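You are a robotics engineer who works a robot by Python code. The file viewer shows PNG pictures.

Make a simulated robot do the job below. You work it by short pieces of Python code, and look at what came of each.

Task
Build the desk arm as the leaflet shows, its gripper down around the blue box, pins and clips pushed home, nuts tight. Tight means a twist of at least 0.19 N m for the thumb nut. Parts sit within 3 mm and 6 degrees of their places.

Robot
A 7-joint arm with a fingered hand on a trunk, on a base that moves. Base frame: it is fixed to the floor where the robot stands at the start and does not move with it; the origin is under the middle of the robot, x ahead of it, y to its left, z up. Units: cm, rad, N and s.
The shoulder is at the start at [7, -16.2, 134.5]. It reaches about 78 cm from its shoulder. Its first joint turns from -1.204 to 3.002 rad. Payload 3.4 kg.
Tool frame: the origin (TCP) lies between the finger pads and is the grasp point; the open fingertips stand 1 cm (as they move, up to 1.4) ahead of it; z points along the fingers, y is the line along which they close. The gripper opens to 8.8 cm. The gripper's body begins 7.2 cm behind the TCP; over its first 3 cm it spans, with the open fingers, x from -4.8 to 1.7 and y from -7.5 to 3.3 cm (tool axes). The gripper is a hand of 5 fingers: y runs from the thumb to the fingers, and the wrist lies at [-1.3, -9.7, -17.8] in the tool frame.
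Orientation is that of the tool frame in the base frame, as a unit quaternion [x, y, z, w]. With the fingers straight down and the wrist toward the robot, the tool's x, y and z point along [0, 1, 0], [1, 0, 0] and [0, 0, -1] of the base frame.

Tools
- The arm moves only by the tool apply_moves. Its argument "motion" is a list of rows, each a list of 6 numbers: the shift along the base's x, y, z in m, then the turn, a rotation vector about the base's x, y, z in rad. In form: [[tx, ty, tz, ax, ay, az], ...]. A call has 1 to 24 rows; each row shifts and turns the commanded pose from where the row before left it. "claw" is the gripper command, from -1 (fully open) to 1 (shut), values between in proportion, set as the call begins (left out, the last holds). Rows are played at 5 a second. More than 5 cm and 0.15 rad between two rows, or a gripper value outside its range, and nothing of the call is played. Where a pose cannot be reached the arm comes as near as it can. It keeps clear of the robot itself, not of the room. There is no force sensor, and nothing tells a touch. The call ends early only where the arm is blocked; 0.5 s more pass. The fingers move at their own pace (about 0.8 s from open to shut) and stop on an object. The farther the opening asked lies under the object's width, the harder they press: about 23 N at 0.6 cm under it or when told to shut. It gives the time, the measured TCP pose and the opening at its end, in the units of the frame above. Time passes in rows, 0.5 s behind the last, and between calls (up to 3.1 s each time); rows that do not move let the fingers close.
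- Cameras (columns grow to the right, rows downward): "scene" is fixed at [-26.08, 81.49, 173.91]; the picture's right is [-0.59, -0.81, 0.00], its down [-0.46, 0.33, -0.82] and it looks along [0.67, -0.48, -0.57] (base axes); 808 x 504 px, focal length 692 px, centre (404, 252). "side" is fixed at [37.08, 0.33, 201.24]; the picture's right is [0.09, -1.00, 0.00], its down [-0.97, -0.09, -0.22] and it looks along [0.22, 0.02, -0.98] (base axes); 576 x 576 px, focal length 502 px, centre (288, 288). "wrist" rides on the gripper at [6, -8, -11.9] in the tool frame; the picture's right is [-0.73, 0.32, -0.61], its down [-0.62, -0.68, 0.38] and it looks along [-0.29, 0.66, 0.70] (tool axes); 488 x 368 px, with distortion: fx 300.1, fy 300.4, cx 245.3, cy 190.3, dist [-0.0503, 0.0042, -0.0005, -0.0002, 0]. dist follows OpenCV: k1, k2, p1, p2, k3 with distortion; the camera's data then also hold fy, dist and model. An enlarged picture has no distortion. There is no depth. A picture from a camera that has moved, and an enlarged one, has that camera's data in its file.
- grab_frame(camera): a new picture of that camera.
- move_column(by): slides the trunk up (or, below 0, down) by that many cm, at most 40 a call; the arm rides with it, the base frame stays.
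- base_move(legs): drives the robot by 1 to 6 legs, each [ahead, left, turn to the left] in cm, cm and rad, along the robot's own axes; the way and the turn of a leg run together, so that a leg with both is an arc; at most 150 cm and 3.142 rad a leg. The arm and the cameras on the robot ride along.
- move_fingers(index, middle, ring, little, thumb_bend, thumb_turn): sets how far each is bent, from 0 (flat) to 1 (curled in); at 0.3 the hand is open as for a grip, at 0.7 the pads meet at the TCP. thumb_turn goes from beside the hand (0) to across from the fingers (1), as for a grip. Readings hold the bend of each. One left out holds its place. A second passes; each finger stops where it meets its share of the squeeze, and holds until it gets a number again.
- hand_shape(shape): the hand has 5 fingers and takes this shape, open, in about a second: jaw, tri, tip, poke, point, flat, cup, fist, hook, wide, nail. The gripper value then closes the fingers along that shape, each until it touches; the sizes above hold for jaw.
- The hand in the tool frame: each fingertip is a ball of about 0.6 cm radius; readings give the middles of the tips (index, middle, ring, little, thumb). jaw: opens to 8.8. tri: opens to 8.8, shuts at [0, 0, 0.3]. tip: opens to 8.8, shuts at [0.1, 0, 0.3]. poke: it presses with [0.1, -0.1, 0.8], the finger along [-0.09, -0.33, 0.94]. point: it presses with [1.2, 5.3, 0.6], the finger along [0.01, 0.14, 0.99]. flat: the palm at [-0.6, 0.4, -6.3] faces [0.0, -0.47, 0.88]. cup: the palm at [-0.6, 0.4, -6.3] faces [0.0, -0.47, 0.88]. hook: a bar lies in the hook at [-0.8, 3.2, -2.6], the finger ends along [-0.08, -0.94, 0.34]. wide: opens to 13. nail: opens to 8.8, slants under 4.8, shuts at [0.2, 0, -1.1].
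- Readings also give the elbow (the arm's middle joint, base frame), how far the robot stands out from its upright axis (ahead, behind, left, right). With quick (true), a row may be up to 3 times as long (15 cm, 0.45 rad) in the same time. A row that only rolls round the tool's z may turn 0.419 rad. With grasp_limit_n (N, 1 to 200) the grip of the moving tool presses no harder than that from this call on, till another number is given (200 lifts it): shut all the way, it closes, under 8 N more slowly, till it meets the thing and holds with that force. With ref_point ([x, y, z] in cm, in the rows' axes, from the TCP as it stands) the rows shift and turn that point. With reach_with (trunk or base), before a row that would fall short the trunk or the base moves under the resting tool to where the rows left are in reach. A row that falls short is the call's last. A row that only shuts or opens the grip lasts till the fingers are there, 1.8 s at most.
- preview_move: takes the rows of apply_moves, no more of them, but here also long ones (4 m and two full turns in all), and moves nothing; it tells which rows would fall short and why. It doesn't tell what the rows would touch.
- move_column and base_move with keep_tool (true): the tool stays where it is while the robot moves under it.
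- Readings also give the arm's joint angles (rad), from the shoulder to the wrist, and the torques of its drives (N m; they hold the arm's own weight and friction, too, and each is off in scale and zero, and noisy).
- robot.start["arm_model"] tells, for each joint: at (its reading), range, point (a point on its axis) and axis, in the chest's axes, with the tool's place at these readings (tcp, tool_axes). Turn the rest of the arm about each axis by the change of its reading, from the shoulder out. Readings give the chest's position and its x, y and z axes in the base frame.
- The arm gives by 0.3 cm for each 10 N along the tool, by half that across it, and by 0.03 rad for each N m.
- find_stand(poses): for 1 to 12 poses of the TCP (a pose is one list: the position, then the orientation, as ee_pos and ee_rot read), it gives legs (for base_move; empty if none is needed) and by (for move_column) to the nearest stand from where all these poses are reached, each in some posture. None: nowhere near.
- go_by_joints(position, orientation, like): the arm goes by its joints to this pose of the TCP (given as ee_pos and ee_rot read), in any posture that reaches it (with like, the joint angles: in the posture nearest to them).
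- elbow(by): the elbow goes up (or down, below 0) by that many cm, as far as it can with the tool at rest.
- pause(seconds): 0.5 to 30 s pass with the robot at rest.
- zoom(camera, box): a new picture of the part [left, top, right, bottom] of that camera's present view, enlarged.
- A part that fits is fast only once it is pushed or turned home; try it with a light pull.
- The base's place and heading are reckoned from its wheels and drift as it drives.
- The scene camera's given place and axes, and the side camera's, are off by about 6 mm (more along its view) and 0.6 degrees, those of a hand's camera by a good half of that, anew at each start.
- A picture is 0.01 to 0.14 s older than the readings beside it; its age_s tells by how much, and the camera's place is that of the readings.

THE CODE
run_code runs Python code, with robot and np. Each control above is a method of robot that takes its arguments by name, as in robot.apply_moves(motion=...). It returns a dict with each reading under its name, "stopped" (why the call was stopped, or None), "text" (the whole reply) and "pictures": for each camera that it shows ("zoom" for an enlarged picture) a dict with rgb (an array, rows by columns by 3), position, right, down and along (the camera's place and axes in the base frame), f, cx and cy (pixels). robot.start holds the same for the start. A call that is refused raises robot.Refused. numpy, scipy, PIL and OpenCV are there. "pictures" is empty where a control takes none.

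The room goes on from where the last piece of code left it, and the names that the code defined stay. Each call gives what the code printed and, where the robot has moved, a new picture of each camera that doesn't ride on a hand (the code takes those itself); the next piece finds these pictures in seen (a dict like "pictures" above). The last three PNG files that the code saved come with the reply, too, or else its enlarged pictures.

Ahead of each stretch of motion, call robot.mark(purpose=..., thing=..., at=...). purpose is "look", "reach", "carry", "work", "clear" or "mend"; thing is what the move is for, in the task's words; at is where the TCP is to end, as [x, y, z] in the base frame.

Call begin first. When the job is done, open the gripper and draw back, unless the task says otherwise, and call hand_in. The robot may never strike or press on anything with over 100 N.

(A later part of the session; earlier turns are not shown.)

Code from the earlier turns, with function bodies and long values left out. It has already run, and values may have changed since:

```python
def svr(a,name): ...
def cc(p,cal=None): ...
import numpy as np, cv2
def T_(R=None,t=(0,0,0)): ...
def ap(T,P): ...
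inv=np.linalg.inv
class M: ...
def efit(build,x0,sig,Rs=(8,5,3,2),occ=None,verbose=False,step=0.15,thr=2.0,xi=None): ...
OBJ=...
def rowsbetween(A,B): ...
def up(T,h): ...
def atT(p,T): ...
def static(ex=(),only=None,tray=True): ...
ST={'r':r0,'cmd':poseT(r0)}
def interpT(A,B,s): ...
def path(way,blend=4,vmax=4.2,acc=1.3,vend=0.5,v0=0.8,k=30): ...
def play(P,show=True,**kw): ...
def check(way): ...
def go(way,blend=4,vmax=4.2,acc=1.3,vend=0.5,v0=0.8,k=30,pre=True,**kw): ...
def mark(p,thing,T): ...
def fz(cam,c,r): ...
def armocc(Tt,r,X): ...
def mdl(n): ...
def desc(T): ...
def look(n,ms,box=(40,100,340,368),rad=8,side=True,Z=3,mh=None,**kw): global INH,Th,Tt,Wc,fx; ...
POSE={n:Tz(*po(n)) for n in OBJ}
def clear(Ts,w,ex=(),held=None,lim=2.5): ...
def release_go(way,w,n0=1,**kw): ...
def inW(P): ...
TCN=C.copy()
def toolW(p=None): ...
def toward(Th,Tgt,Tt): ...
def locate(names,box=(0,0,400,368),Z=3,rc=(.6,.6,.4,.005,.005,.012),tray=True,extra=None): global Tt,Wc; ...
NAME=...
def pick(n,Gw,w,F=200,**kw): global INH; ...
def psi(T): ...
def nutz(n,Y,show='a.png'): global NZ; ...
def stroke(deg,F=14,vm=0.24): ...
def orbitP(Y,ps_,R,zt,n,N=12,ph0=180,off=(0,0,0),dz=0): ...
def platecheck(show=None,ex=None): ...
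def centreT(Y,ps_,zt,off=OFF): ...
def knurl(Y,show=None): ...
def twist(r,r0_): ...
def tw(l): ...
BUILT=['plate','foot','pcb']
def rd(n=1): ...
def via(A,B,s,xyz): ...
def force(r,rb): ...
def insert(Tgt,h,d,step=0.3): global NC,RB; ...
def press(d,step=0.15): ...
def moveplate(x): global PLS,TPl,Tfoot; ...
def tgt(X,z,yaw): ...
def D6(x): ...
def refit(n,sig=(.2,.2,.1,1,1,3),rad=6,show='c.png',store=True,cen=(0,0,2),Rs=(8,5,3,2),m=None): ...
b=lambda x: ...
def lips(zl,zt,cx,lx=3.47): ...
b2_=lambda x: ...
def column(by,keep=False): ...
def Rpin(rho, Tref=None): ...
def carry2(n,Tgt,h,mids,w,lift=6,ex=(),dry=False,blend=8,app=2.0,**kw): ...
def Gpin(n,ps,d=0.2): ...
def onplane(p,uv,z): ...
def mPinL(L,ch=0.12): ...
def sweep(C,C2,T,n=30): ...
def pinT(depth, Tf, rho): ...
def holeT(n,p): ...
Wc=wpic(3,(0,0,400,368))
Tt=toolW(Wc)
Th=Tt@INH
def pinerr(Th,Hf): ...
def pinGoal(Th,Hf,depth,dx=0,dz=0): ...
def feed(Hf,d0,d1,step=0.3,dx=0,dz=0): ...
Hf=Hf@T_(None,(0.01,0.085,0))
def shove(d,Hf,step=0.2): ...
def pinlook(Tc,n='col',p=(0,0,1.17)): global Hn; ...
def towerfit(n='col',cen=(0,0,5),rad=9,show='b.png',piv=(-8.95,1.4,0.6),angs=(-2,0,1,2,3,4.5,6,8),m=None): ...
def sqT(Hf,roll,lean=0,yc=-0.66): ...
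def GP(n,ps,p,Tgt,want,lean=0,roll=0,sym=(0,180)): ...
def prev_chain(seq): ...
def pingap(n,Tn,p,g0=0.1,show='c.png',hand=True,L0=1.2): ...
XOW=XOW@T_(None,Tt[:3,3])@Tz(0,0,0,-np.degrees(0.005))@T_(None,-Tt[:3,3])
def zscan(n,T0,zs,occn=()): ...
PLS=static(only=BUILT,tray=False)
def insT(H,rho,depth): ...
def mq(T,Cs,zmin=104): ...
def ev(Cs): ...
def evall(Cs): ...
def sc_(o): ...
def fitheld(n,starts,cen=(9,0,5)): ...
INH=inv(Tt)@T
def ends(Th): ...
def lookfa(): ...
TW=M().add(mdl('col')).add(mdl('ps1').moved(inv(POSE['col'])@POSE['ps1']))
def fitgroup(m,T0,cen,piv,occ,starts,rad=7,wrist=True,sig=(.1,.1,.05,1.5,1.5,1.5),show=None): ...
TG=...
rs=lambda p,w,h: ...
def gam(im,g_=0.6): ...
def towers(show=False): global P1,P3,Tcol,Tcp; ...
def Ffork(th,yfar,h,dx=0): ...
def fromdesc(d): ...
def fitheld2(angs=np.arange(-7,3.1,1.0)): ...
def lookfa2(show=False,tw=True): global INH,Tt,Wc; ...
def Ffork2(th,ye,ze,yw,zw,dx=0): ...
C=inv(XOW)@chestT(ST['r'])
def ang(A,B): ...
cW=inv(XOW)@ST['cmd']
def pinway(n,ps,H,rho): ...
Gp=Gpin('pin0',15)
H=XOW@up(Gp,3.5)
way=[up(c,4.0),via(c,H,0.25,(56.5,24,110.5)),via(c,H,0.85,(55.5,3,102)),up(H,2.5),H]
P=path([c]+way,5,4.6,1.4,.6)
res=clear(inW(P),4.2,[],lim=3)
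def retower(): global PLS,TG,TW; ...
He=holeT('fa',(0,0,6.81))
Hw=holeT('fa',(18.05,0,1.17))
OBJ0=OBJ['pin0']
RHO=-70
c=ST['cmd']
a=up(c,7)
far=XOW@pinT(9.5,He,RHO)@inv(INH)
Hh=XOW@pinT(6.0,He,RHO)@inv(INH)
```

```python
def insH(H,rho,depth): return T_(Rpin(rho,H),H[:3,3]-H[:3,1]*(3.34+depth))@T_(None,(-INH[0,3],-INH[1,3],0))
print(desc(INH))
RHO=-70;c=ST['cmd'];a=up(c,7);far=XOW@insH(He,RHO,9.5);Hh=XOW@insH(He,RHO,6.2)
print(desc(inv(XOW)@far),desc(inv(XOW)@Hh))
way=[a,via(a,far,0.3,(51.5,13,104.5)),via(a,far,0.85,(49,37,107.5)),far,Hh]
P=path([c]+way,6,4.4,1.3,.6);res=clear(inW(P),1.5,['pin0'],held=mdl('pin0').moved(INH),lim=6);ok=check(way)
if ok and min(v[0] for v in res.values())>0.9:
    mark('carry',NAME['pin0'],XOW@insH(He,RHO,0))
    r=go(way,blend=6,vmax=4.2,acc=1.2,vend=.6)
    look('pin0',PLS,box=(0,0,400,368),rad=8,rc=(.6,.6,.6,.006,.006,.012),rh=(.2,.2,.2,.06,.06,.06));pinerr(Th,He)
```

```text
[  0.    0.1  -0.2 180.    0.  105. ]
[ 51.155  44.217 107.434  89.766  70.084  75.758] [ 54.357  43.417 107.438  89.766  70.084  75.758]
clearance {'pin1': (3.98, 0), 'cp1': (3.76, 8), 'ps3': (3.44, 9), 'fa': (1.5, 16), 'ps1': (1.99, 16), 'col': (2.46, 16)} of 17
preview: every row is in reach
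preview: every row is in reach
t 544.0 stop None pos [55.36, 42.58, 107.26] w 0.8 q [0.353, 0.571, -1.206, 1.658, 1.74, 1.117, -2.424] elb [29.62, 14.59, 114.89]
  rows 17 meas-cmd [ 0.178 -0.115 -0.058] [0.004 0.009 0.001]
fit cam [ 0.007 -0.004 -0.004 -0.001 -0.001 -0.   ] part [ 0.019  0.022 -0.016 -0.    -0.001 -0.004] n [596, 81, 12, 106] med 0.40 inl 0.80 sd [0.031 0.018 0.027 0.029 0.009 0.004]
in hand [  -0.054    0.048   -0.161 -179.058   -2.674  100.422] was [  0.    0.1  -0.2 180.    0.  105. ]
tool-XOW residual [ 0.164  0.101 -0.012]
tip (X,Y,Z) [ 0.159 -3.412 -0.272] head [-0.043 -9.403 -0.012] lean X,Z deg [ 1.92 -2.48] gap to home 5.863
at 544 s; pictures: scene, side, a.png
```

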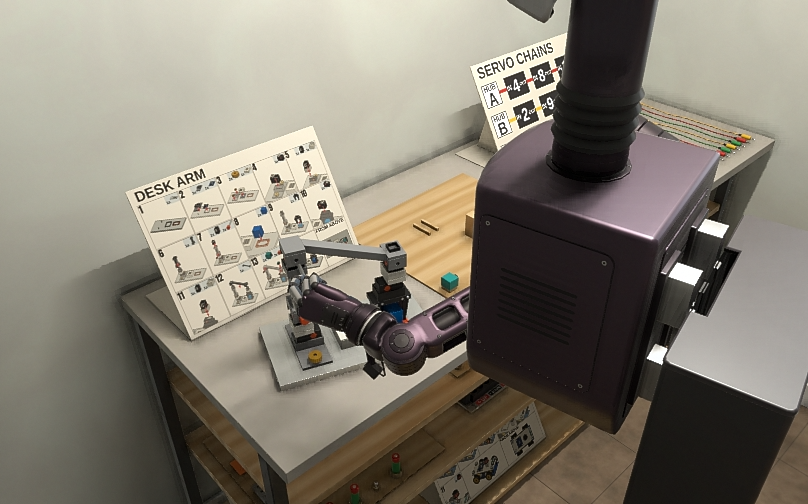

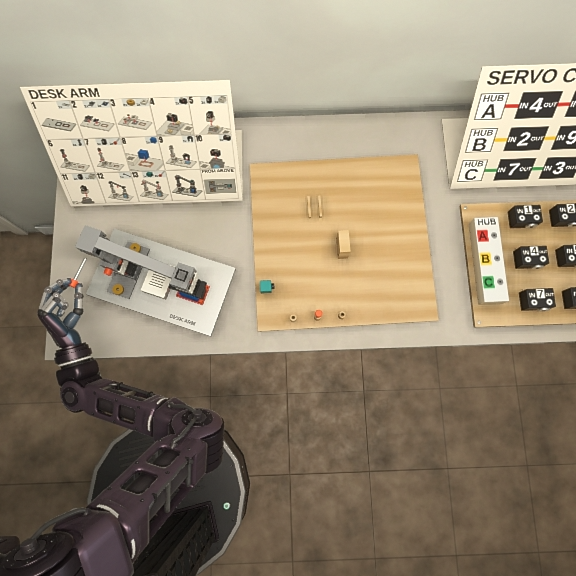

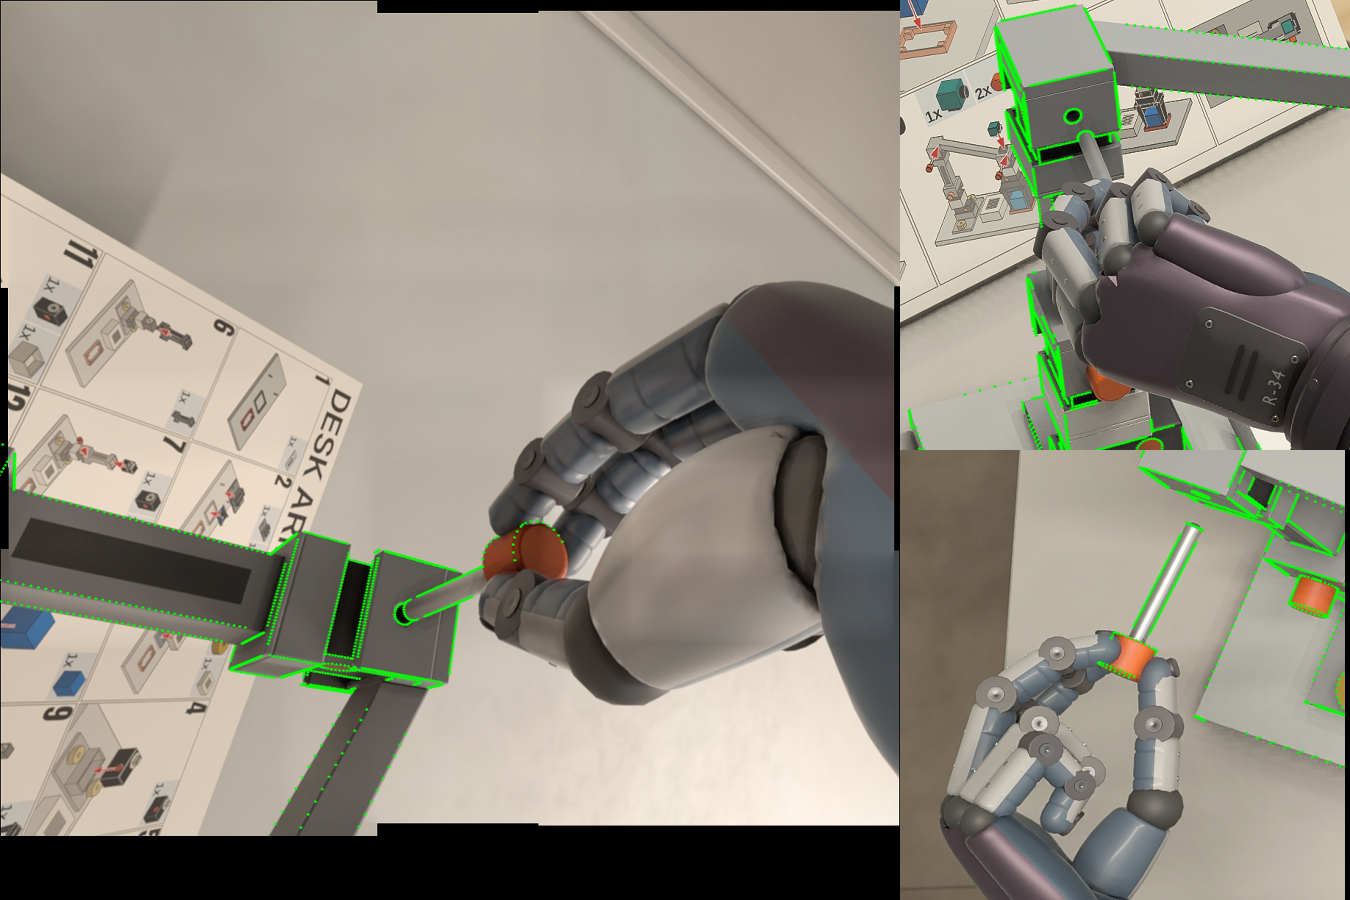

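```python
mark('work',NAME['pin0'],toward(Th,pinGoal(Th,He,0.2),Tt))
N=toward(Th,pinGoal(Th,He,5.05),Tt);c=ST['cmd']
r=play([interpT(c,N,s) for s in (.4,.8,1)])
def lookpin(n,H,ms=None):
    look(n,ms or PLS,box=(0,0,400,368),rad=7,rc=(.3,.3,.3,.004,.004,.008),rh=(.1,.1,.1,.03,.03,.03));return pinerr(Th,H)
lookpin('pin0',He)
```

```text
t 545.8 stop None pos [56.01, 42.47, 107.25] w 0.8 q [0.37, 0.586, -1.223, 1.611, 1.67, 1.1, -2.358] elb [29.93, 14.43, 115.28]
  rows 3 meas-cmd [ 0.049  0.021 -0.088] [-0.002  0.002  0.003]
fit cam [ 0.008 -0.012 -0.007  0.    -0.002  0.002] part [ 0.015  0.029 -0.04  -0.002 -0.009 -0.006] n [576, 82, 27, 104] med 0.38 inl 0.82 sd [0.037 0.017 0.031 0.029 0.009 0.003]
in hand [  -0.037    0.022   -0.181 -179.164   -2.642  100.245] was [  -0.054    0.048   -0.161 -179.058   -2.674  100.422]
tool-XOW residual [ 0.154  0.006 -0.039]
tip (X,Y,Z) [ 0.056 -2.699 -0.073] head [ 0.066 -8.699 -0.122] lean X,Z deg [-0.09  0.47] gap to home 5.159
at 546 s; pictures: scene, side, a.png
```

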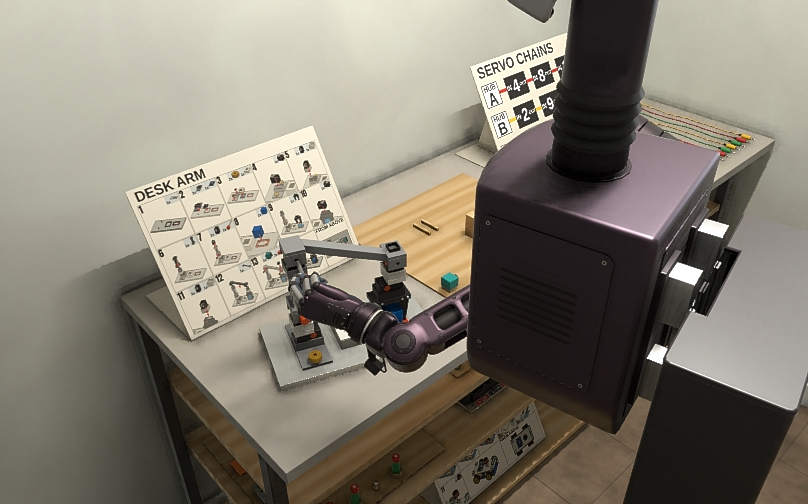

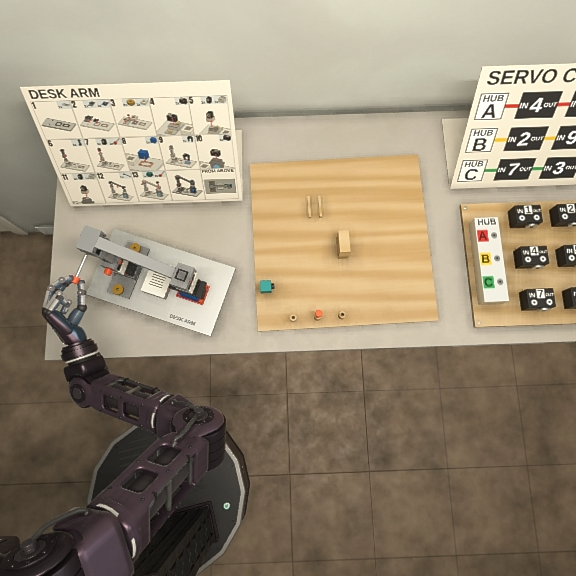

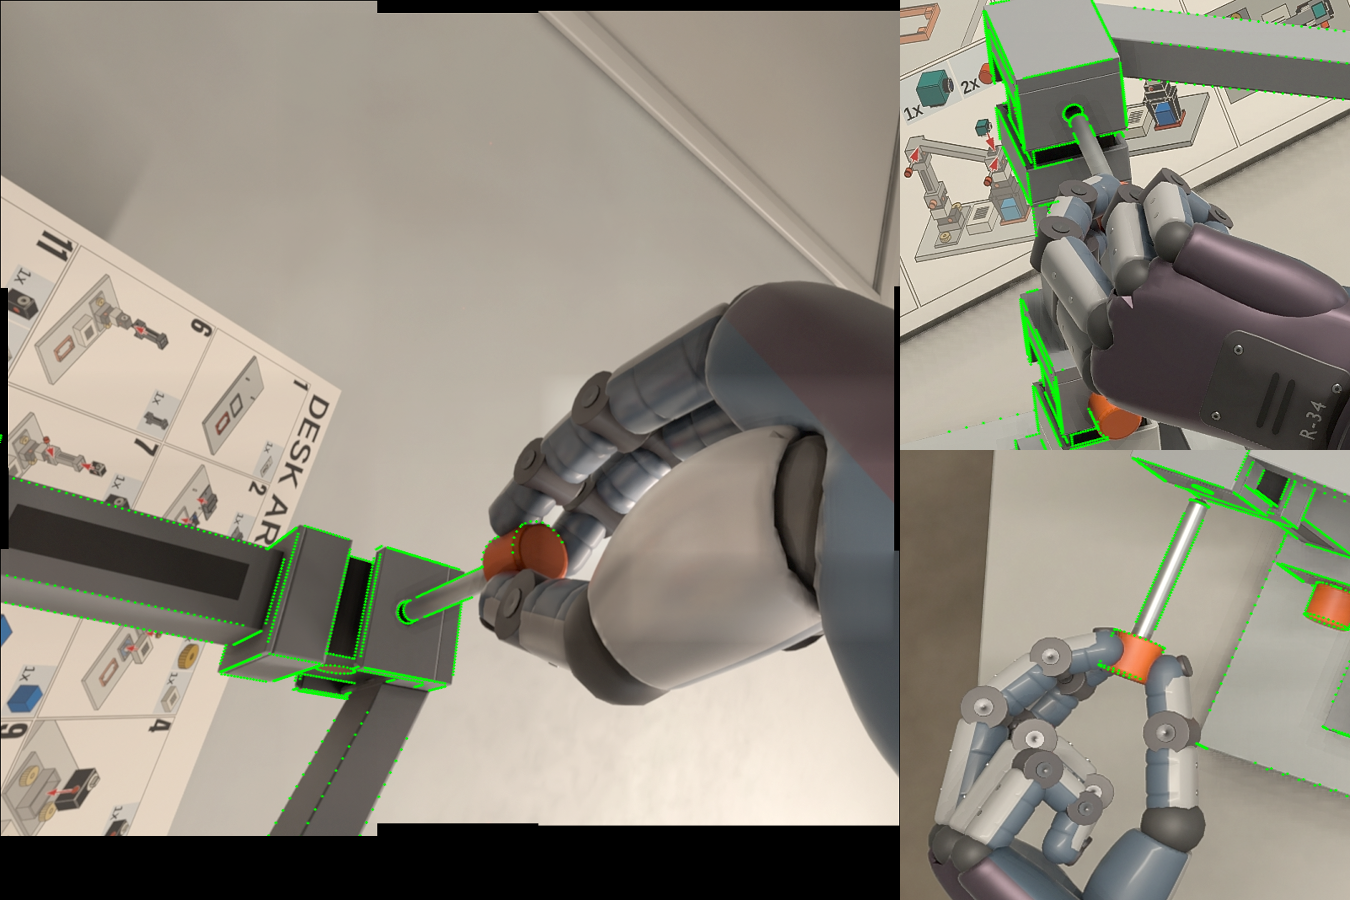

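```python
RB=ST['r']
r=feed(He,5.1,4.9,0.12)
lookpin('pin0',He)
```

```text
t 546.2 stop None pos [56.23, 42.47, 107.27] w 0.8 q [0.375, 0.588, -1.218, 1.616, 1.684, 1.093, -2.358] elb [30.22, 14.41, 115.59]
  rows 2 meas-cmd [ 0.002  0.024 -0.189] [0.001 0.004 0.005]
force on things (N) [ 1.3  0.5 -0.1] moment [-0.05  0.    0.1 ]
  force in plate axes [-0.8  1.1 -0.1]
fit cam [-0.007 -0.014 -0.006  0.002 -0.002  0.002] part [ 0.014  0.046  0.004  0.     0.001 -0.009] n [574, 81, 23, 98] med 0.38 inl 0.85 sd [0.037 0.017 0.03  0.029 0.008 0.003]
in hand [  -0.03     0.016   -0.205 -179.202   -2.573   99.578] was [  -0.037    0.022   -0.181 -179.164   -2.642  100.245]
tool-XOW residual [ 0.156 -0.029  0.066]
tip (X,Y,Z) [-0.038 -2.509  0.041] head [-0.032 -8.509  0.052] lean X,Z deg [-0.05 -0.1 ] gap to home 4.969
at 546 s; pictures: scene, side, a.png
```

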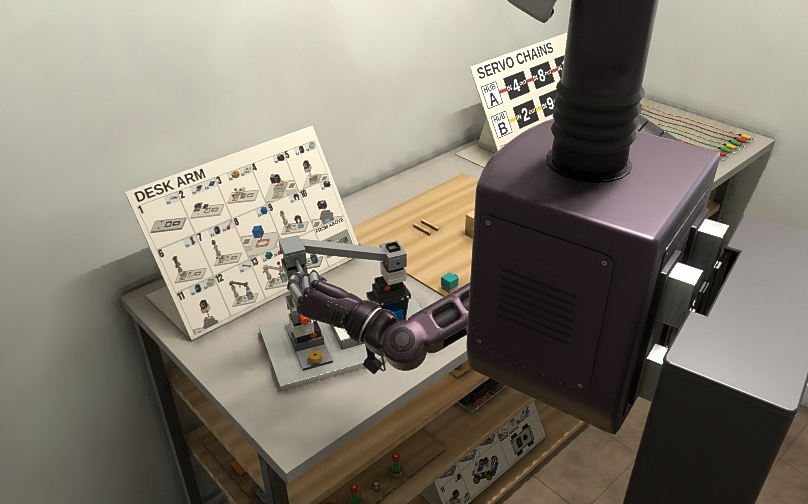

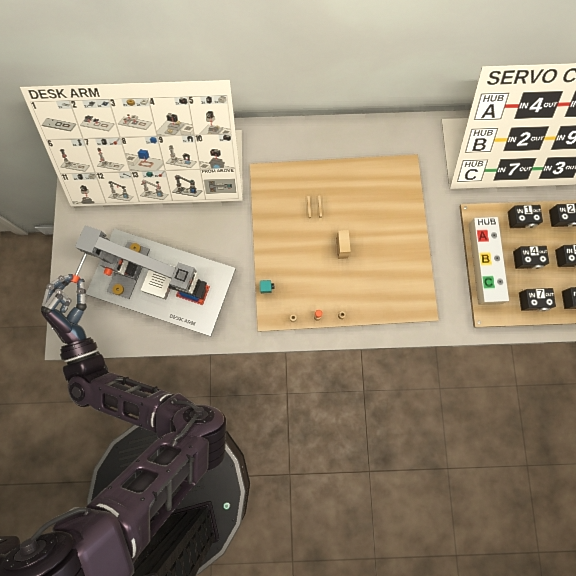

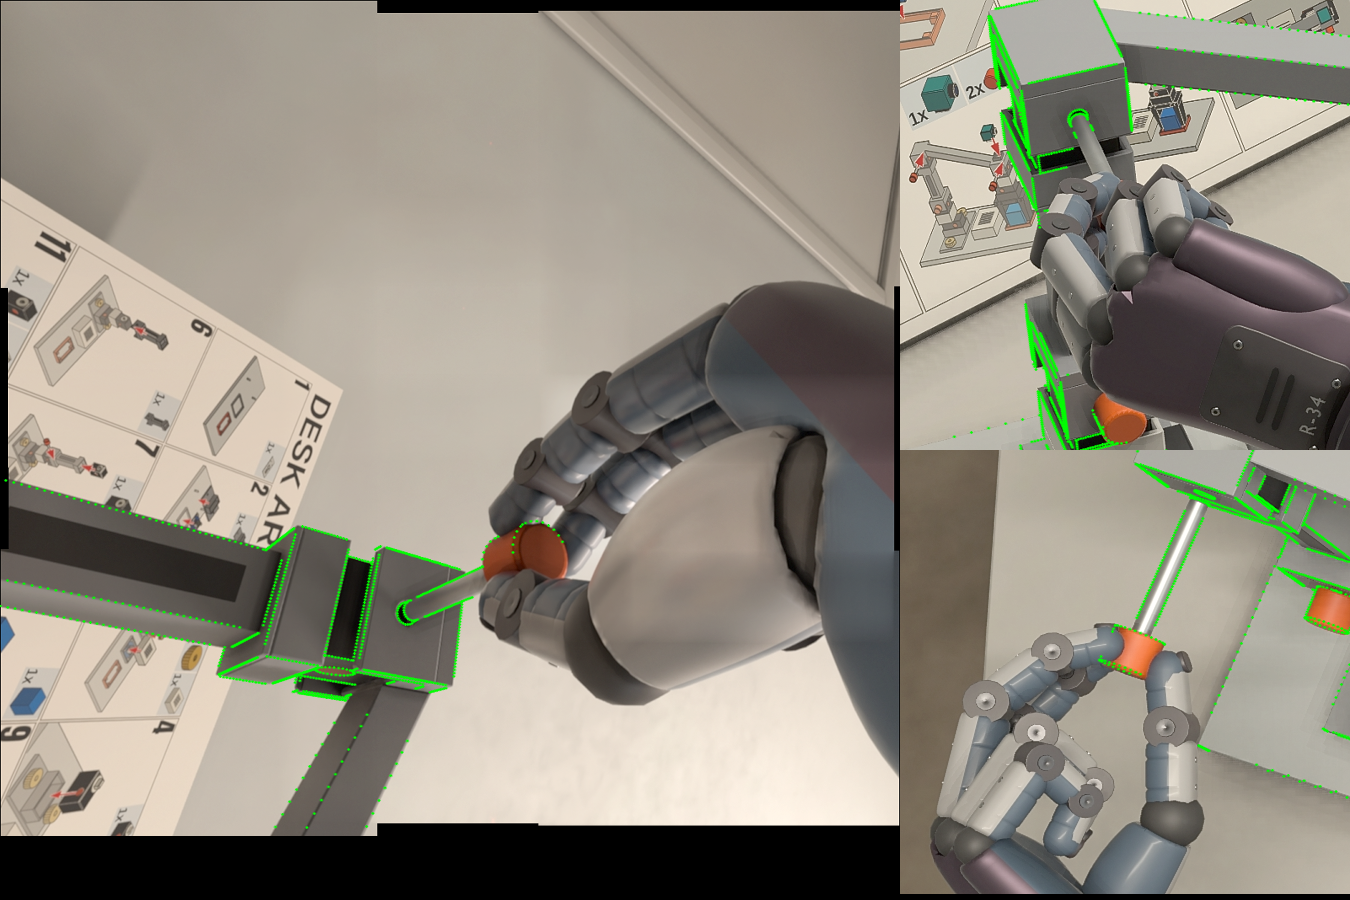

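```python
r=feed(He,4.97,4.0,0.2,dx=-0.01,dz=0.01)
BASE=['plate','foot','nut0','nut1','cover','hsA','cp2','box']
def forkfit(hole,rad=6,pin=None,starts=(0,0.2,0.4,0.7)):
    # fork pose from the two fixed cameras, starting from several pushes along +Y
    T0=POSE['fa'];cen=ap(T0,hole);ps=[cc(fz(k,cen,rad)) for k in ('scene','side')];o=M().add(armocc(toolW(),ST['r'],XOW));m=mdl('fa');best=None
    for s in starts:
        B=T0@T_(None,hole);X=lambda x:B@T_(None,(0,s,0))@D6(x)@inv(B)@T0
        bb=lambda x:[(p,m.moved(X(x)),o) for p in ps]
        x,i=efit(bb,np.zeros(6),(.1,.15,.08,1.5,.3,1),Rs=(5,3,2));sc=sum(i['n'])*i['inl']
        if best is None or sc>best[0]: best=(sc,X(x),i)
    T=best[1];print('fork moved',(ap(inv(T0)@T,hole)-np.array(hole)).round(3),desc(inv(T0)@T)[3:].round(2),best[2]['n'],round(best[2]['inl'],2));return T
T=forkfit((0,0,6.81))
lookpin('pin0',He)
```

```text
t 547.5 stop None pos [57.08, 42.26, 107.27] w 0.73 q [0.387, 0.59, -1.213, 1.59, 1.682, 1.077, -2.335] elb [30.15, 14.04, 115.53]
  rows 5 meas-cmd [-0.078  0.085 -0.149] [0.    0.003 0.004]
force on things (N) [ 2.6  0.9 -0.8] moment [ 0.06 -0.03  0.1 ]
  force in plate axes [-1.5  2.3 -0.8]
fork moved [-0.014  0.688  0.023] [-1.64  0.06 -0.71] [360, 321] 0.93
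fit cam [-0.095 -0.016 -0.021 -0.002 -0.002  0.004] part [-0.063  0.056 -0.033 -0.002 -0.01  -0.005] n [553, 64, 8, 66] med 0.52 inl 0.72 sd [0.048 0.02  0.034 0.029 0.01  0.005]
in hand [  0.083   0.028  -0.151 179.569  -2.521  99.806] was [  -0.03     0.016   -0.205 -179.202   -2.573   99.578]
tool-XOW residual [-0.482  0.147 -0.093]
tip (X,Y,Z) [-0.02  -2.161 -0.031] head [-0.05  -8.159 -0.188] lean X,Z deg [0.29 1.5 ] gap to home 4.619
at 548 s; pictures: scene, side, a.png
```

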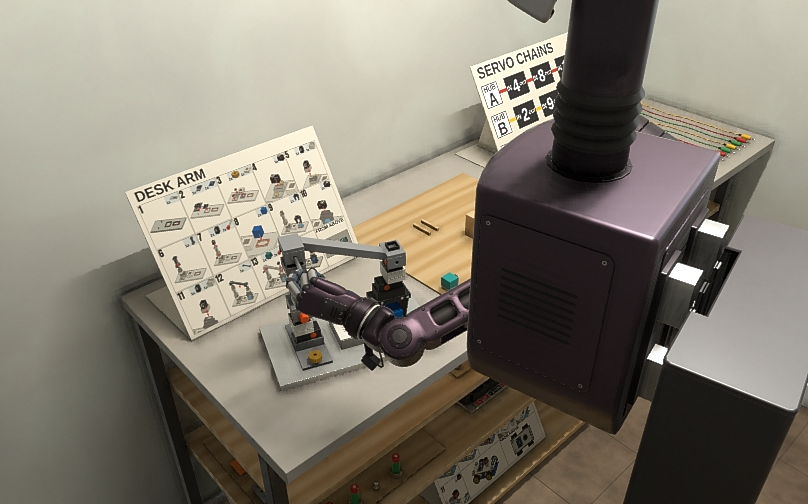

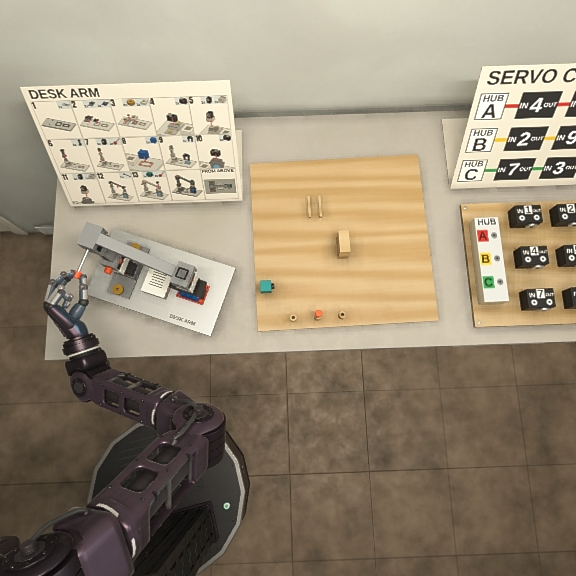

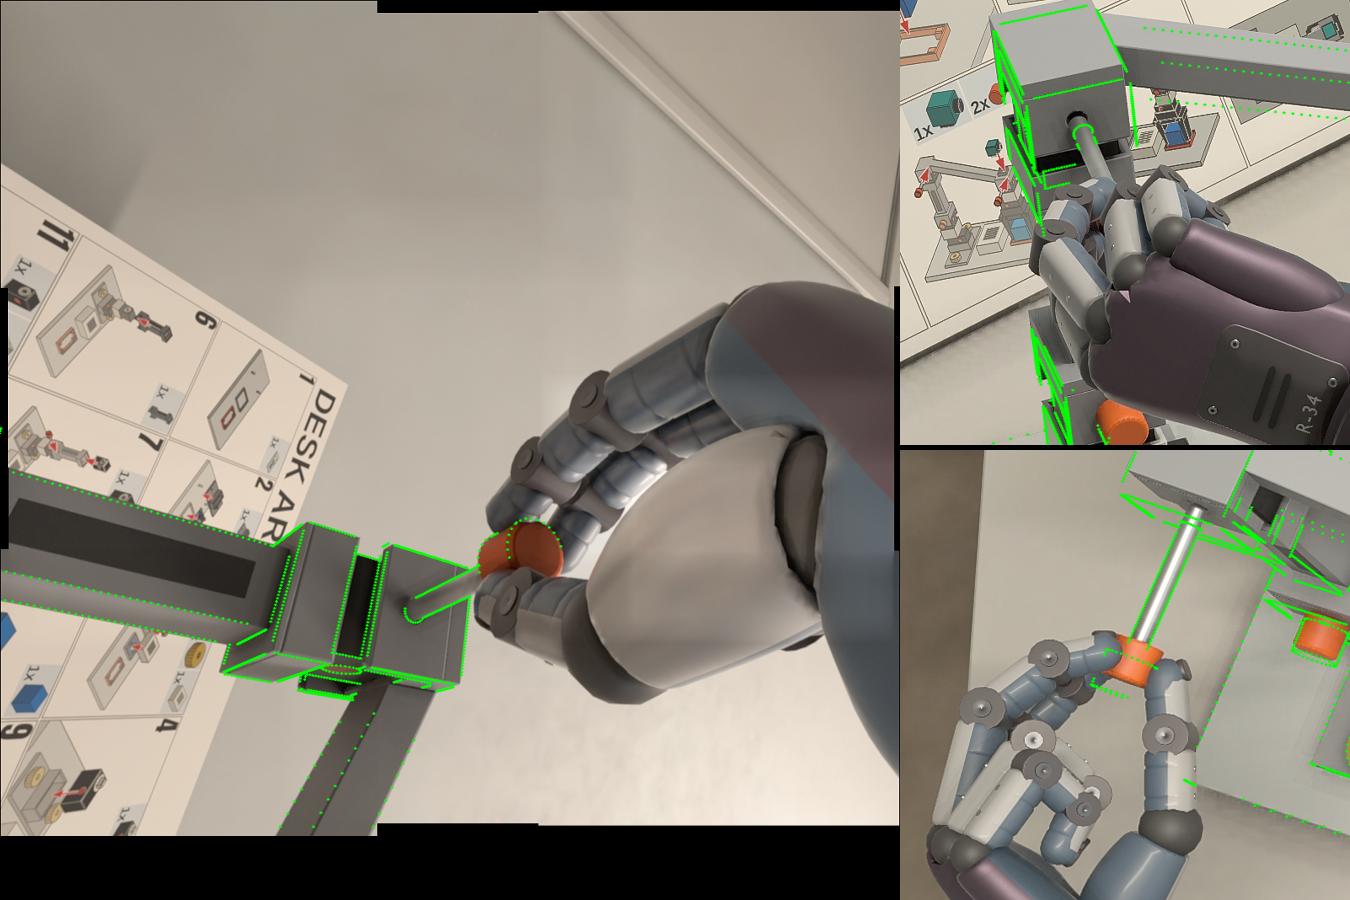

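```python
def rel(n,hole,show=True,starts=(0,0.2,0.4,0.7)):
    global Tf,Hf,Wc,Tt,Th,INH
    Tf=forkfit(hole,starts=starts);Hf=Tf@T_(None,hole)
    ms=M().add(mdl('fa').moved(Tf))
    if hole[0]==0:
        a=-np.degrees((ap(inv(POSE['fa'])@Tf,hole)-np.array(hole))[1]/19)
        Tc_=fitgroup(TW,POSE['col'],ap(POSE['col'],(0,0,8)),(-8.95,1.2,2),M().add(ms),[(0,0,0,a,0,0)],rad=9,wrist=False);ms.add(TW.moved(Tc_))
    else:
        a=-np.degrees((ap(inv(POSE['fa'])@Tf,hole)-np.array(hole))[1]/13)
        Tc_=fitgroup(TG,POSE['cp1'],ap(POSE['cp1'],(0,0,1)),(9.06,1.2,2),M().add(ms),[(0,0,0,a,0,0)],rad=6,wrist=False);ms.add(TG.moved(Tc_))
    look(n,ms,box=(40,130,300,330),Z=4,rad=6,rc=(.2,.2,.2,.003,.003,.005),rh=(.08,.08,.08,.02,.02,.02))
    tip,head=pinerr(Th,Hf)
    if show:
        c0=ap(Hf,(0,-2.34,0));ps=[fz(k,c0,1.6) for k in ('scene','side')]
        pw=atT(Wc,Tt@TCN);v=c0-np.array(pw['position']);u0=pw['cx']+pw['f']*(v@pw['right'])/(v@pw['along']);v0=pw['cy']+pw['f']*(v@pw['down'])/(v@pw['along']);h_=70
        im=pw['rgb'][int(v0)-h_:int(v0)+h_,int(u0)-h_:int(u0)+h_]
        svr(gam(np.hstack([cv2.resize(a_,(470,470),interpolation=cv2.INTER_CUBIC) for a_ in [im]+[p['rgb'] for p in ps]])),'b.png')
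    return tip,head
tip,head=rel('pin0',(0,0,6.81))
```

```text
fork moved [-0.014  0.688  0.023] [-1.64  0.06 -0.71] [361, 320] 0.93
fit [316, 383] 0.85 in plate [  -8.971    0.267    7.606    2.012   -0.01  -179.885] up axis X,Y deg [0.01 2.01]
fit cam [ 0.025  0.006 -0.001 -0.002 -0.001 -0.   ] part [ 0.003  0.027  0.008  0.002  0.005 -0.007] n [496, 91, 22, 96] med 0.41 inl 0.87 sd [0.036 0.017 0.027 0.029 0.008 0.004]
in hand [  0.12   -0.047  -0.245 179.702  -2.096 100.075] was [  0.083   0.028  -0.151 179.569  -2.521  99.806]
tool-XOW residual [0.153 0.033 0.012]
tip (X,Y,Z) [ 0.024 -2.292 -0.107] head [ 0.084 -8.284 -0.406] lean X,Z deg [-0.57  2.85] gap to home 4.744
at 548 s; pictures: a.png, b.png
```

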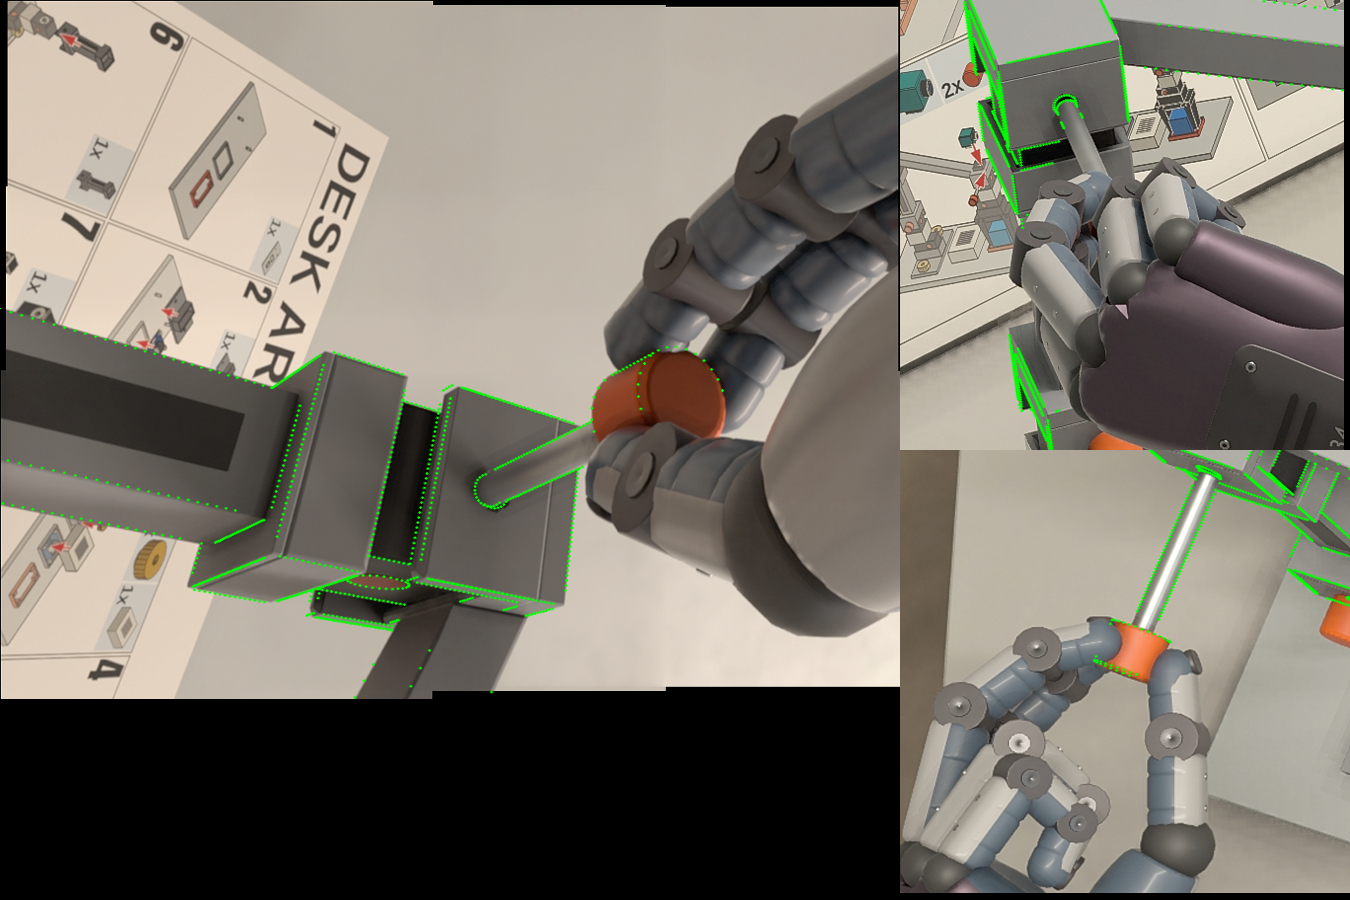

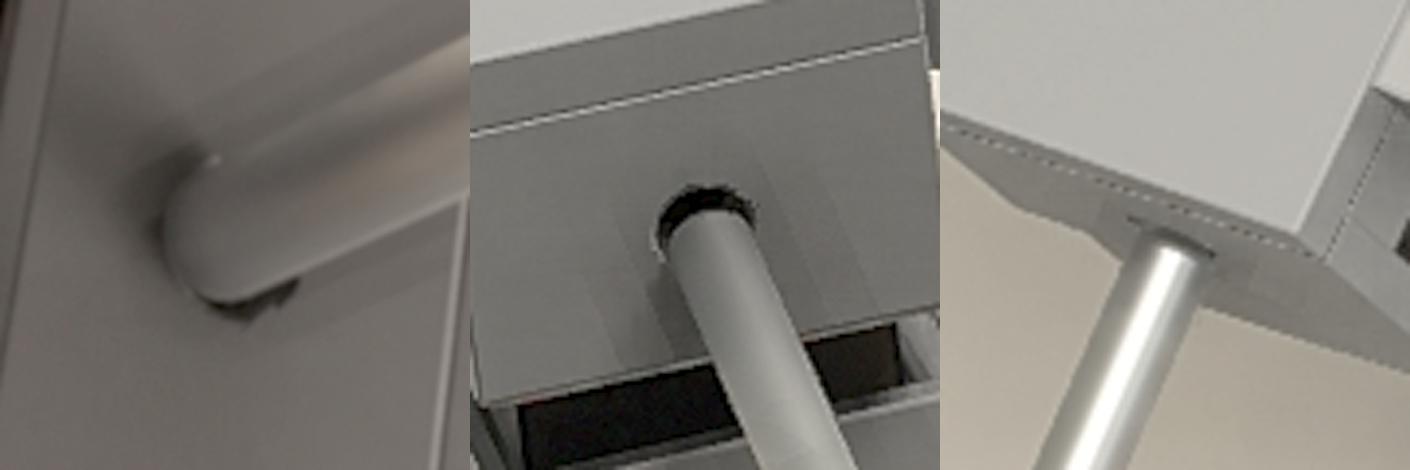

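```python
print(pinerr(Th,He))
N=toward(Th,pinGoal(Th,He,4.3,dx=0.0,dz=0.05),Tt);c=ST['cmd'];print(rowsbetween(c,N))
mark('mend',NAME['pin0'],N)
r=play([interpT(c,N,s) for s in (.3,.6,.85,1)])
tip,head=rel('pin0',(0,0,6.81))
```

```text
tip (X,Y,Z) [-0.019 -1.607 -0.019] head [-0.033 -7.605 -0.146] lean X,Z deg [0.14 1.22] gap to home 4.065
(array([-0.019, -1.607, -0.019]), array([-0.033, -7.605, -0.146]))
[np.float64(-0.0023275116788710193), np.float64(0.00028461082450888855), np.float64(0.0019070460074158292), np.float64(0.005459404320376239), np.float64(0.020511156763435144), np.float64(0.002367054193395997)]
t 548.6 stop None pos [57.01, 42.15, 107.53] w 0.73 q [0.382, 0.599, -1.206, 1.621, 1.71, 1.068, -2.354] elb [30.24, 13.88, 115.57]
  rows 4 meas-cmd [ 0.084 -0.053 -0.08 ] [0.001 0.002 0.004]
fork moved [-0.016  0.538  0.021] [-1.3   0.03 -1.18] [344, 328] 0.93
fit [293, 386] 0.84 in plate [ -8.975   0.22    7.603   1.589  -0.022 179.759] up axis X,Y deg [0.03 1.59]
fit cam [ 0.033  0.012 -0.007 -0.003 -0.002 -0.001] part [ 0.009  0.04   0.02   0.003  0.013 -0.012] n [499, 90, 19, 104] med 0.38 inl 0.87 sd [0.037 0.017 0.028 0.029 0.008 0.004]
in hand [   0.104   -0.042   -0.227 -178.953   -2.293  100.193] was [  0.12   -0.047  -0.245 179.702  -2.096 100.075]
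tool-XOW residual [ 0.178  0.052 -0.015]
tip (X,Y,Z) [ 0.027 -2.239 -0.112] head [ 0.194 -8.237 -0.136] lean X,Z deg [-1.59  0.23] gap to home 4.697
at 549 s; pictures: scene, side, a.png, b.png
```

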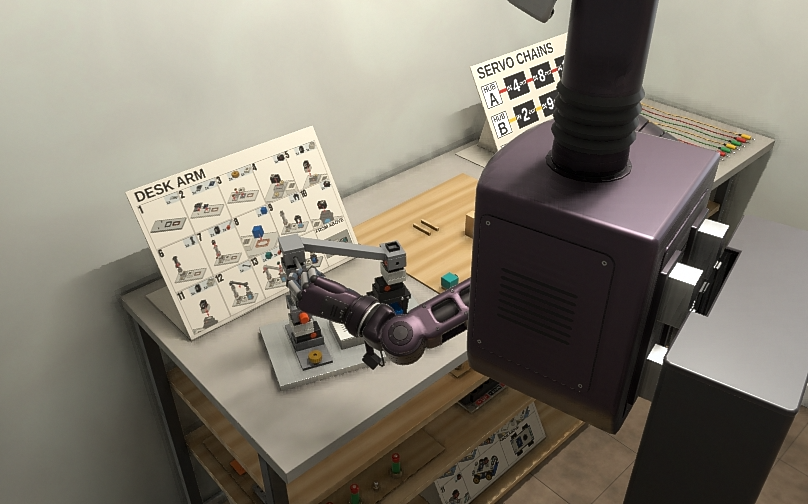

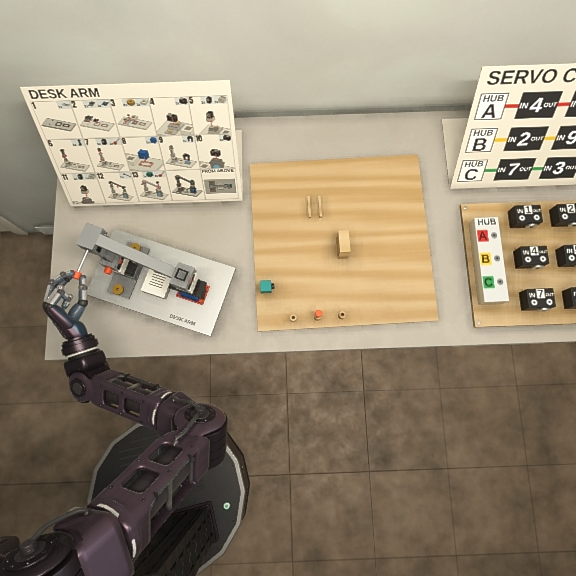

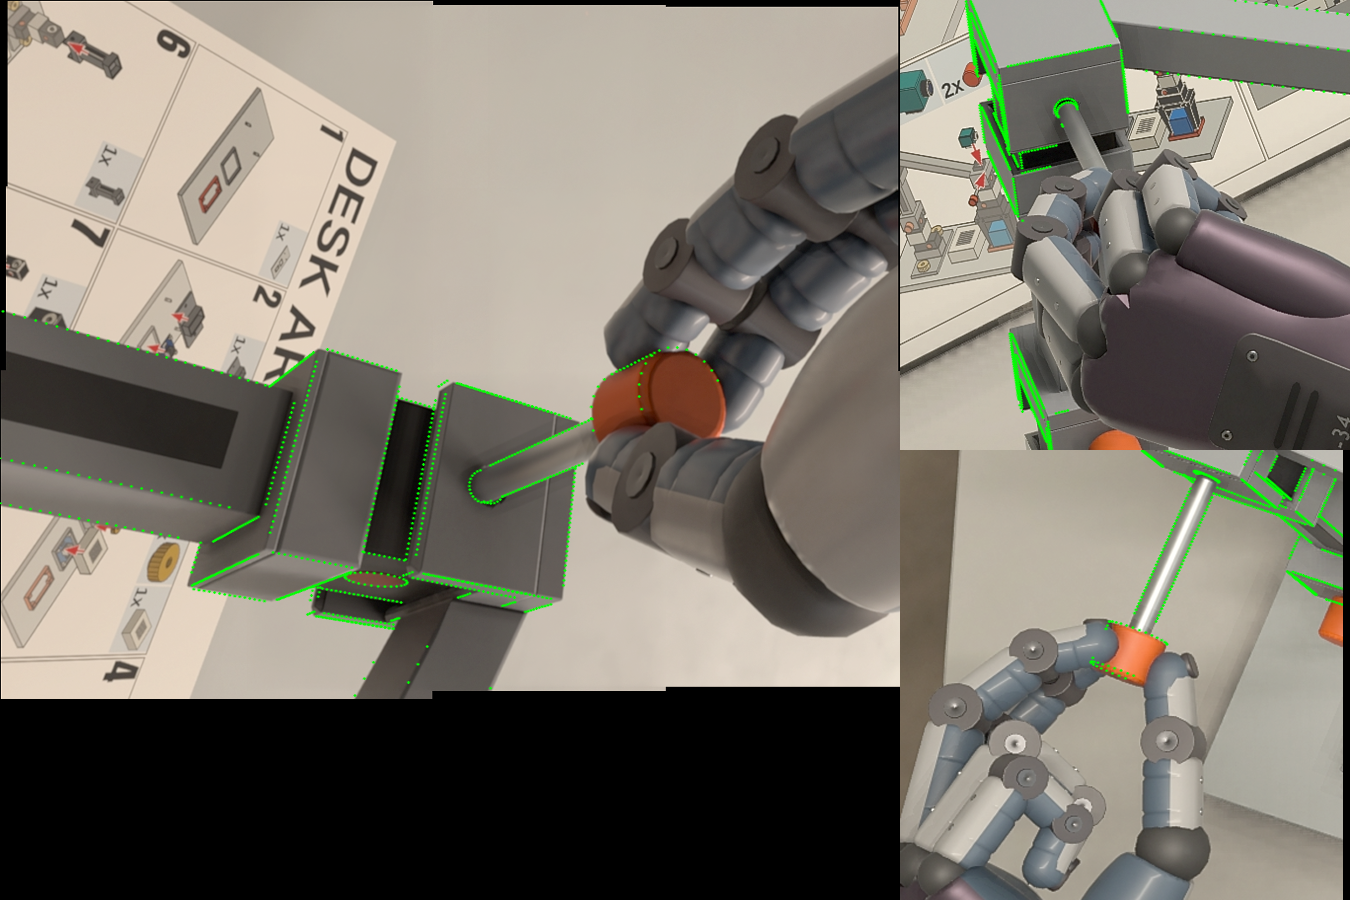

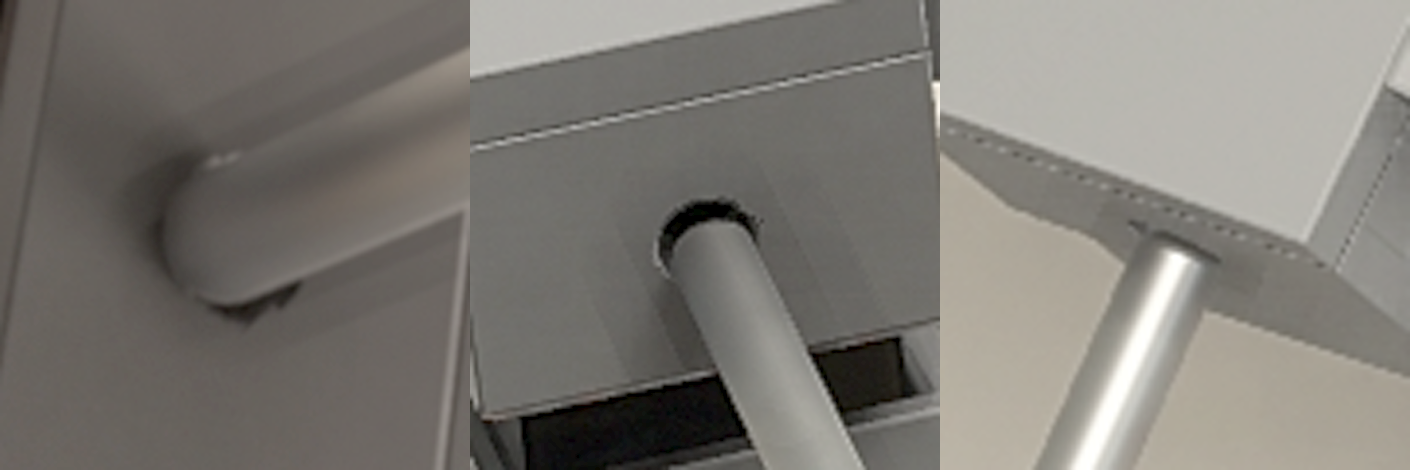

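```python
print(pinerr(Th,He))
c=ST['cmd'];v=XOW[:3,:3]@(He[:3,2]*0.2-He[:3,1]*0.08-He[:3,0]*0.02)
r=play([T_(None,v*s)@c for s in (.35,.7,1)])
tip,head=rel('pin0',(0,0,6.81));pinerr(Th,He)
```

```text
tip (X,Y,Z) [-0.035 -1.703 -0.041] head [ 0.009 -7.702  0.072] lean X,Z deg [-0.42 -1.08] gap to home 4.162
(array([-0.035, -1.703, -0.041]), array([ 0.009, -7.702,  0.072]))
t 549.5 stop None pos [56.78, 42.16, 107.63] w 0.74 q [0.379, 0.6, -1.204, 1.632, 1.712, 1.07, -2.363] elb [30.04, 13.55, 115.47]
  rows 3 meas-cmd [-0.073 -0.083 -0.18 ] [-0.002  0.002  0.001]
fork moved [-0.016 -0.03  -0.   ] [0.02 0.08 0.18] [332, 323] 0.93
fit [302, 376] 0.85 in plate [ -8.971   0.031   7.575   0.025  -0.082 179.873] up axis X,Y deg [0.08 0.02]
fit cam [ 0.016  0.004 -0.008 -0.    -0.001 -0.001] part [ 0.036  0.057  0.018  0.     0.003 -0.016] n [504, 75, 0, 86] med 0.35 inl 0.85 sd [0.038 0.018 0.028 0.029 0.009 0.005]
in hand [   0.109   -0.056   -0.267 -178.415   -2.462   98.721] was [   0.104   -0.042   -0.227 -178.953   -2.293  100.193]
tool-XOW residual [0.273 0.026 0.011]
tip (X,Y,Z) [ 0.057 -1.818  0.02 ] head [ 0.074 -7.816  0.2  ] lean X,Z deg [-0.17 -1.72] gap to home 4.276
tip (X,Y,Z) [ 0.046 -1.848  0.019] head [ 0.083 -7.845  0.197] lean X,Z deg [-0.35 -1.71] gap to home 4.305
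at 550 s; pictures: scene, side, a.png, b.png
```

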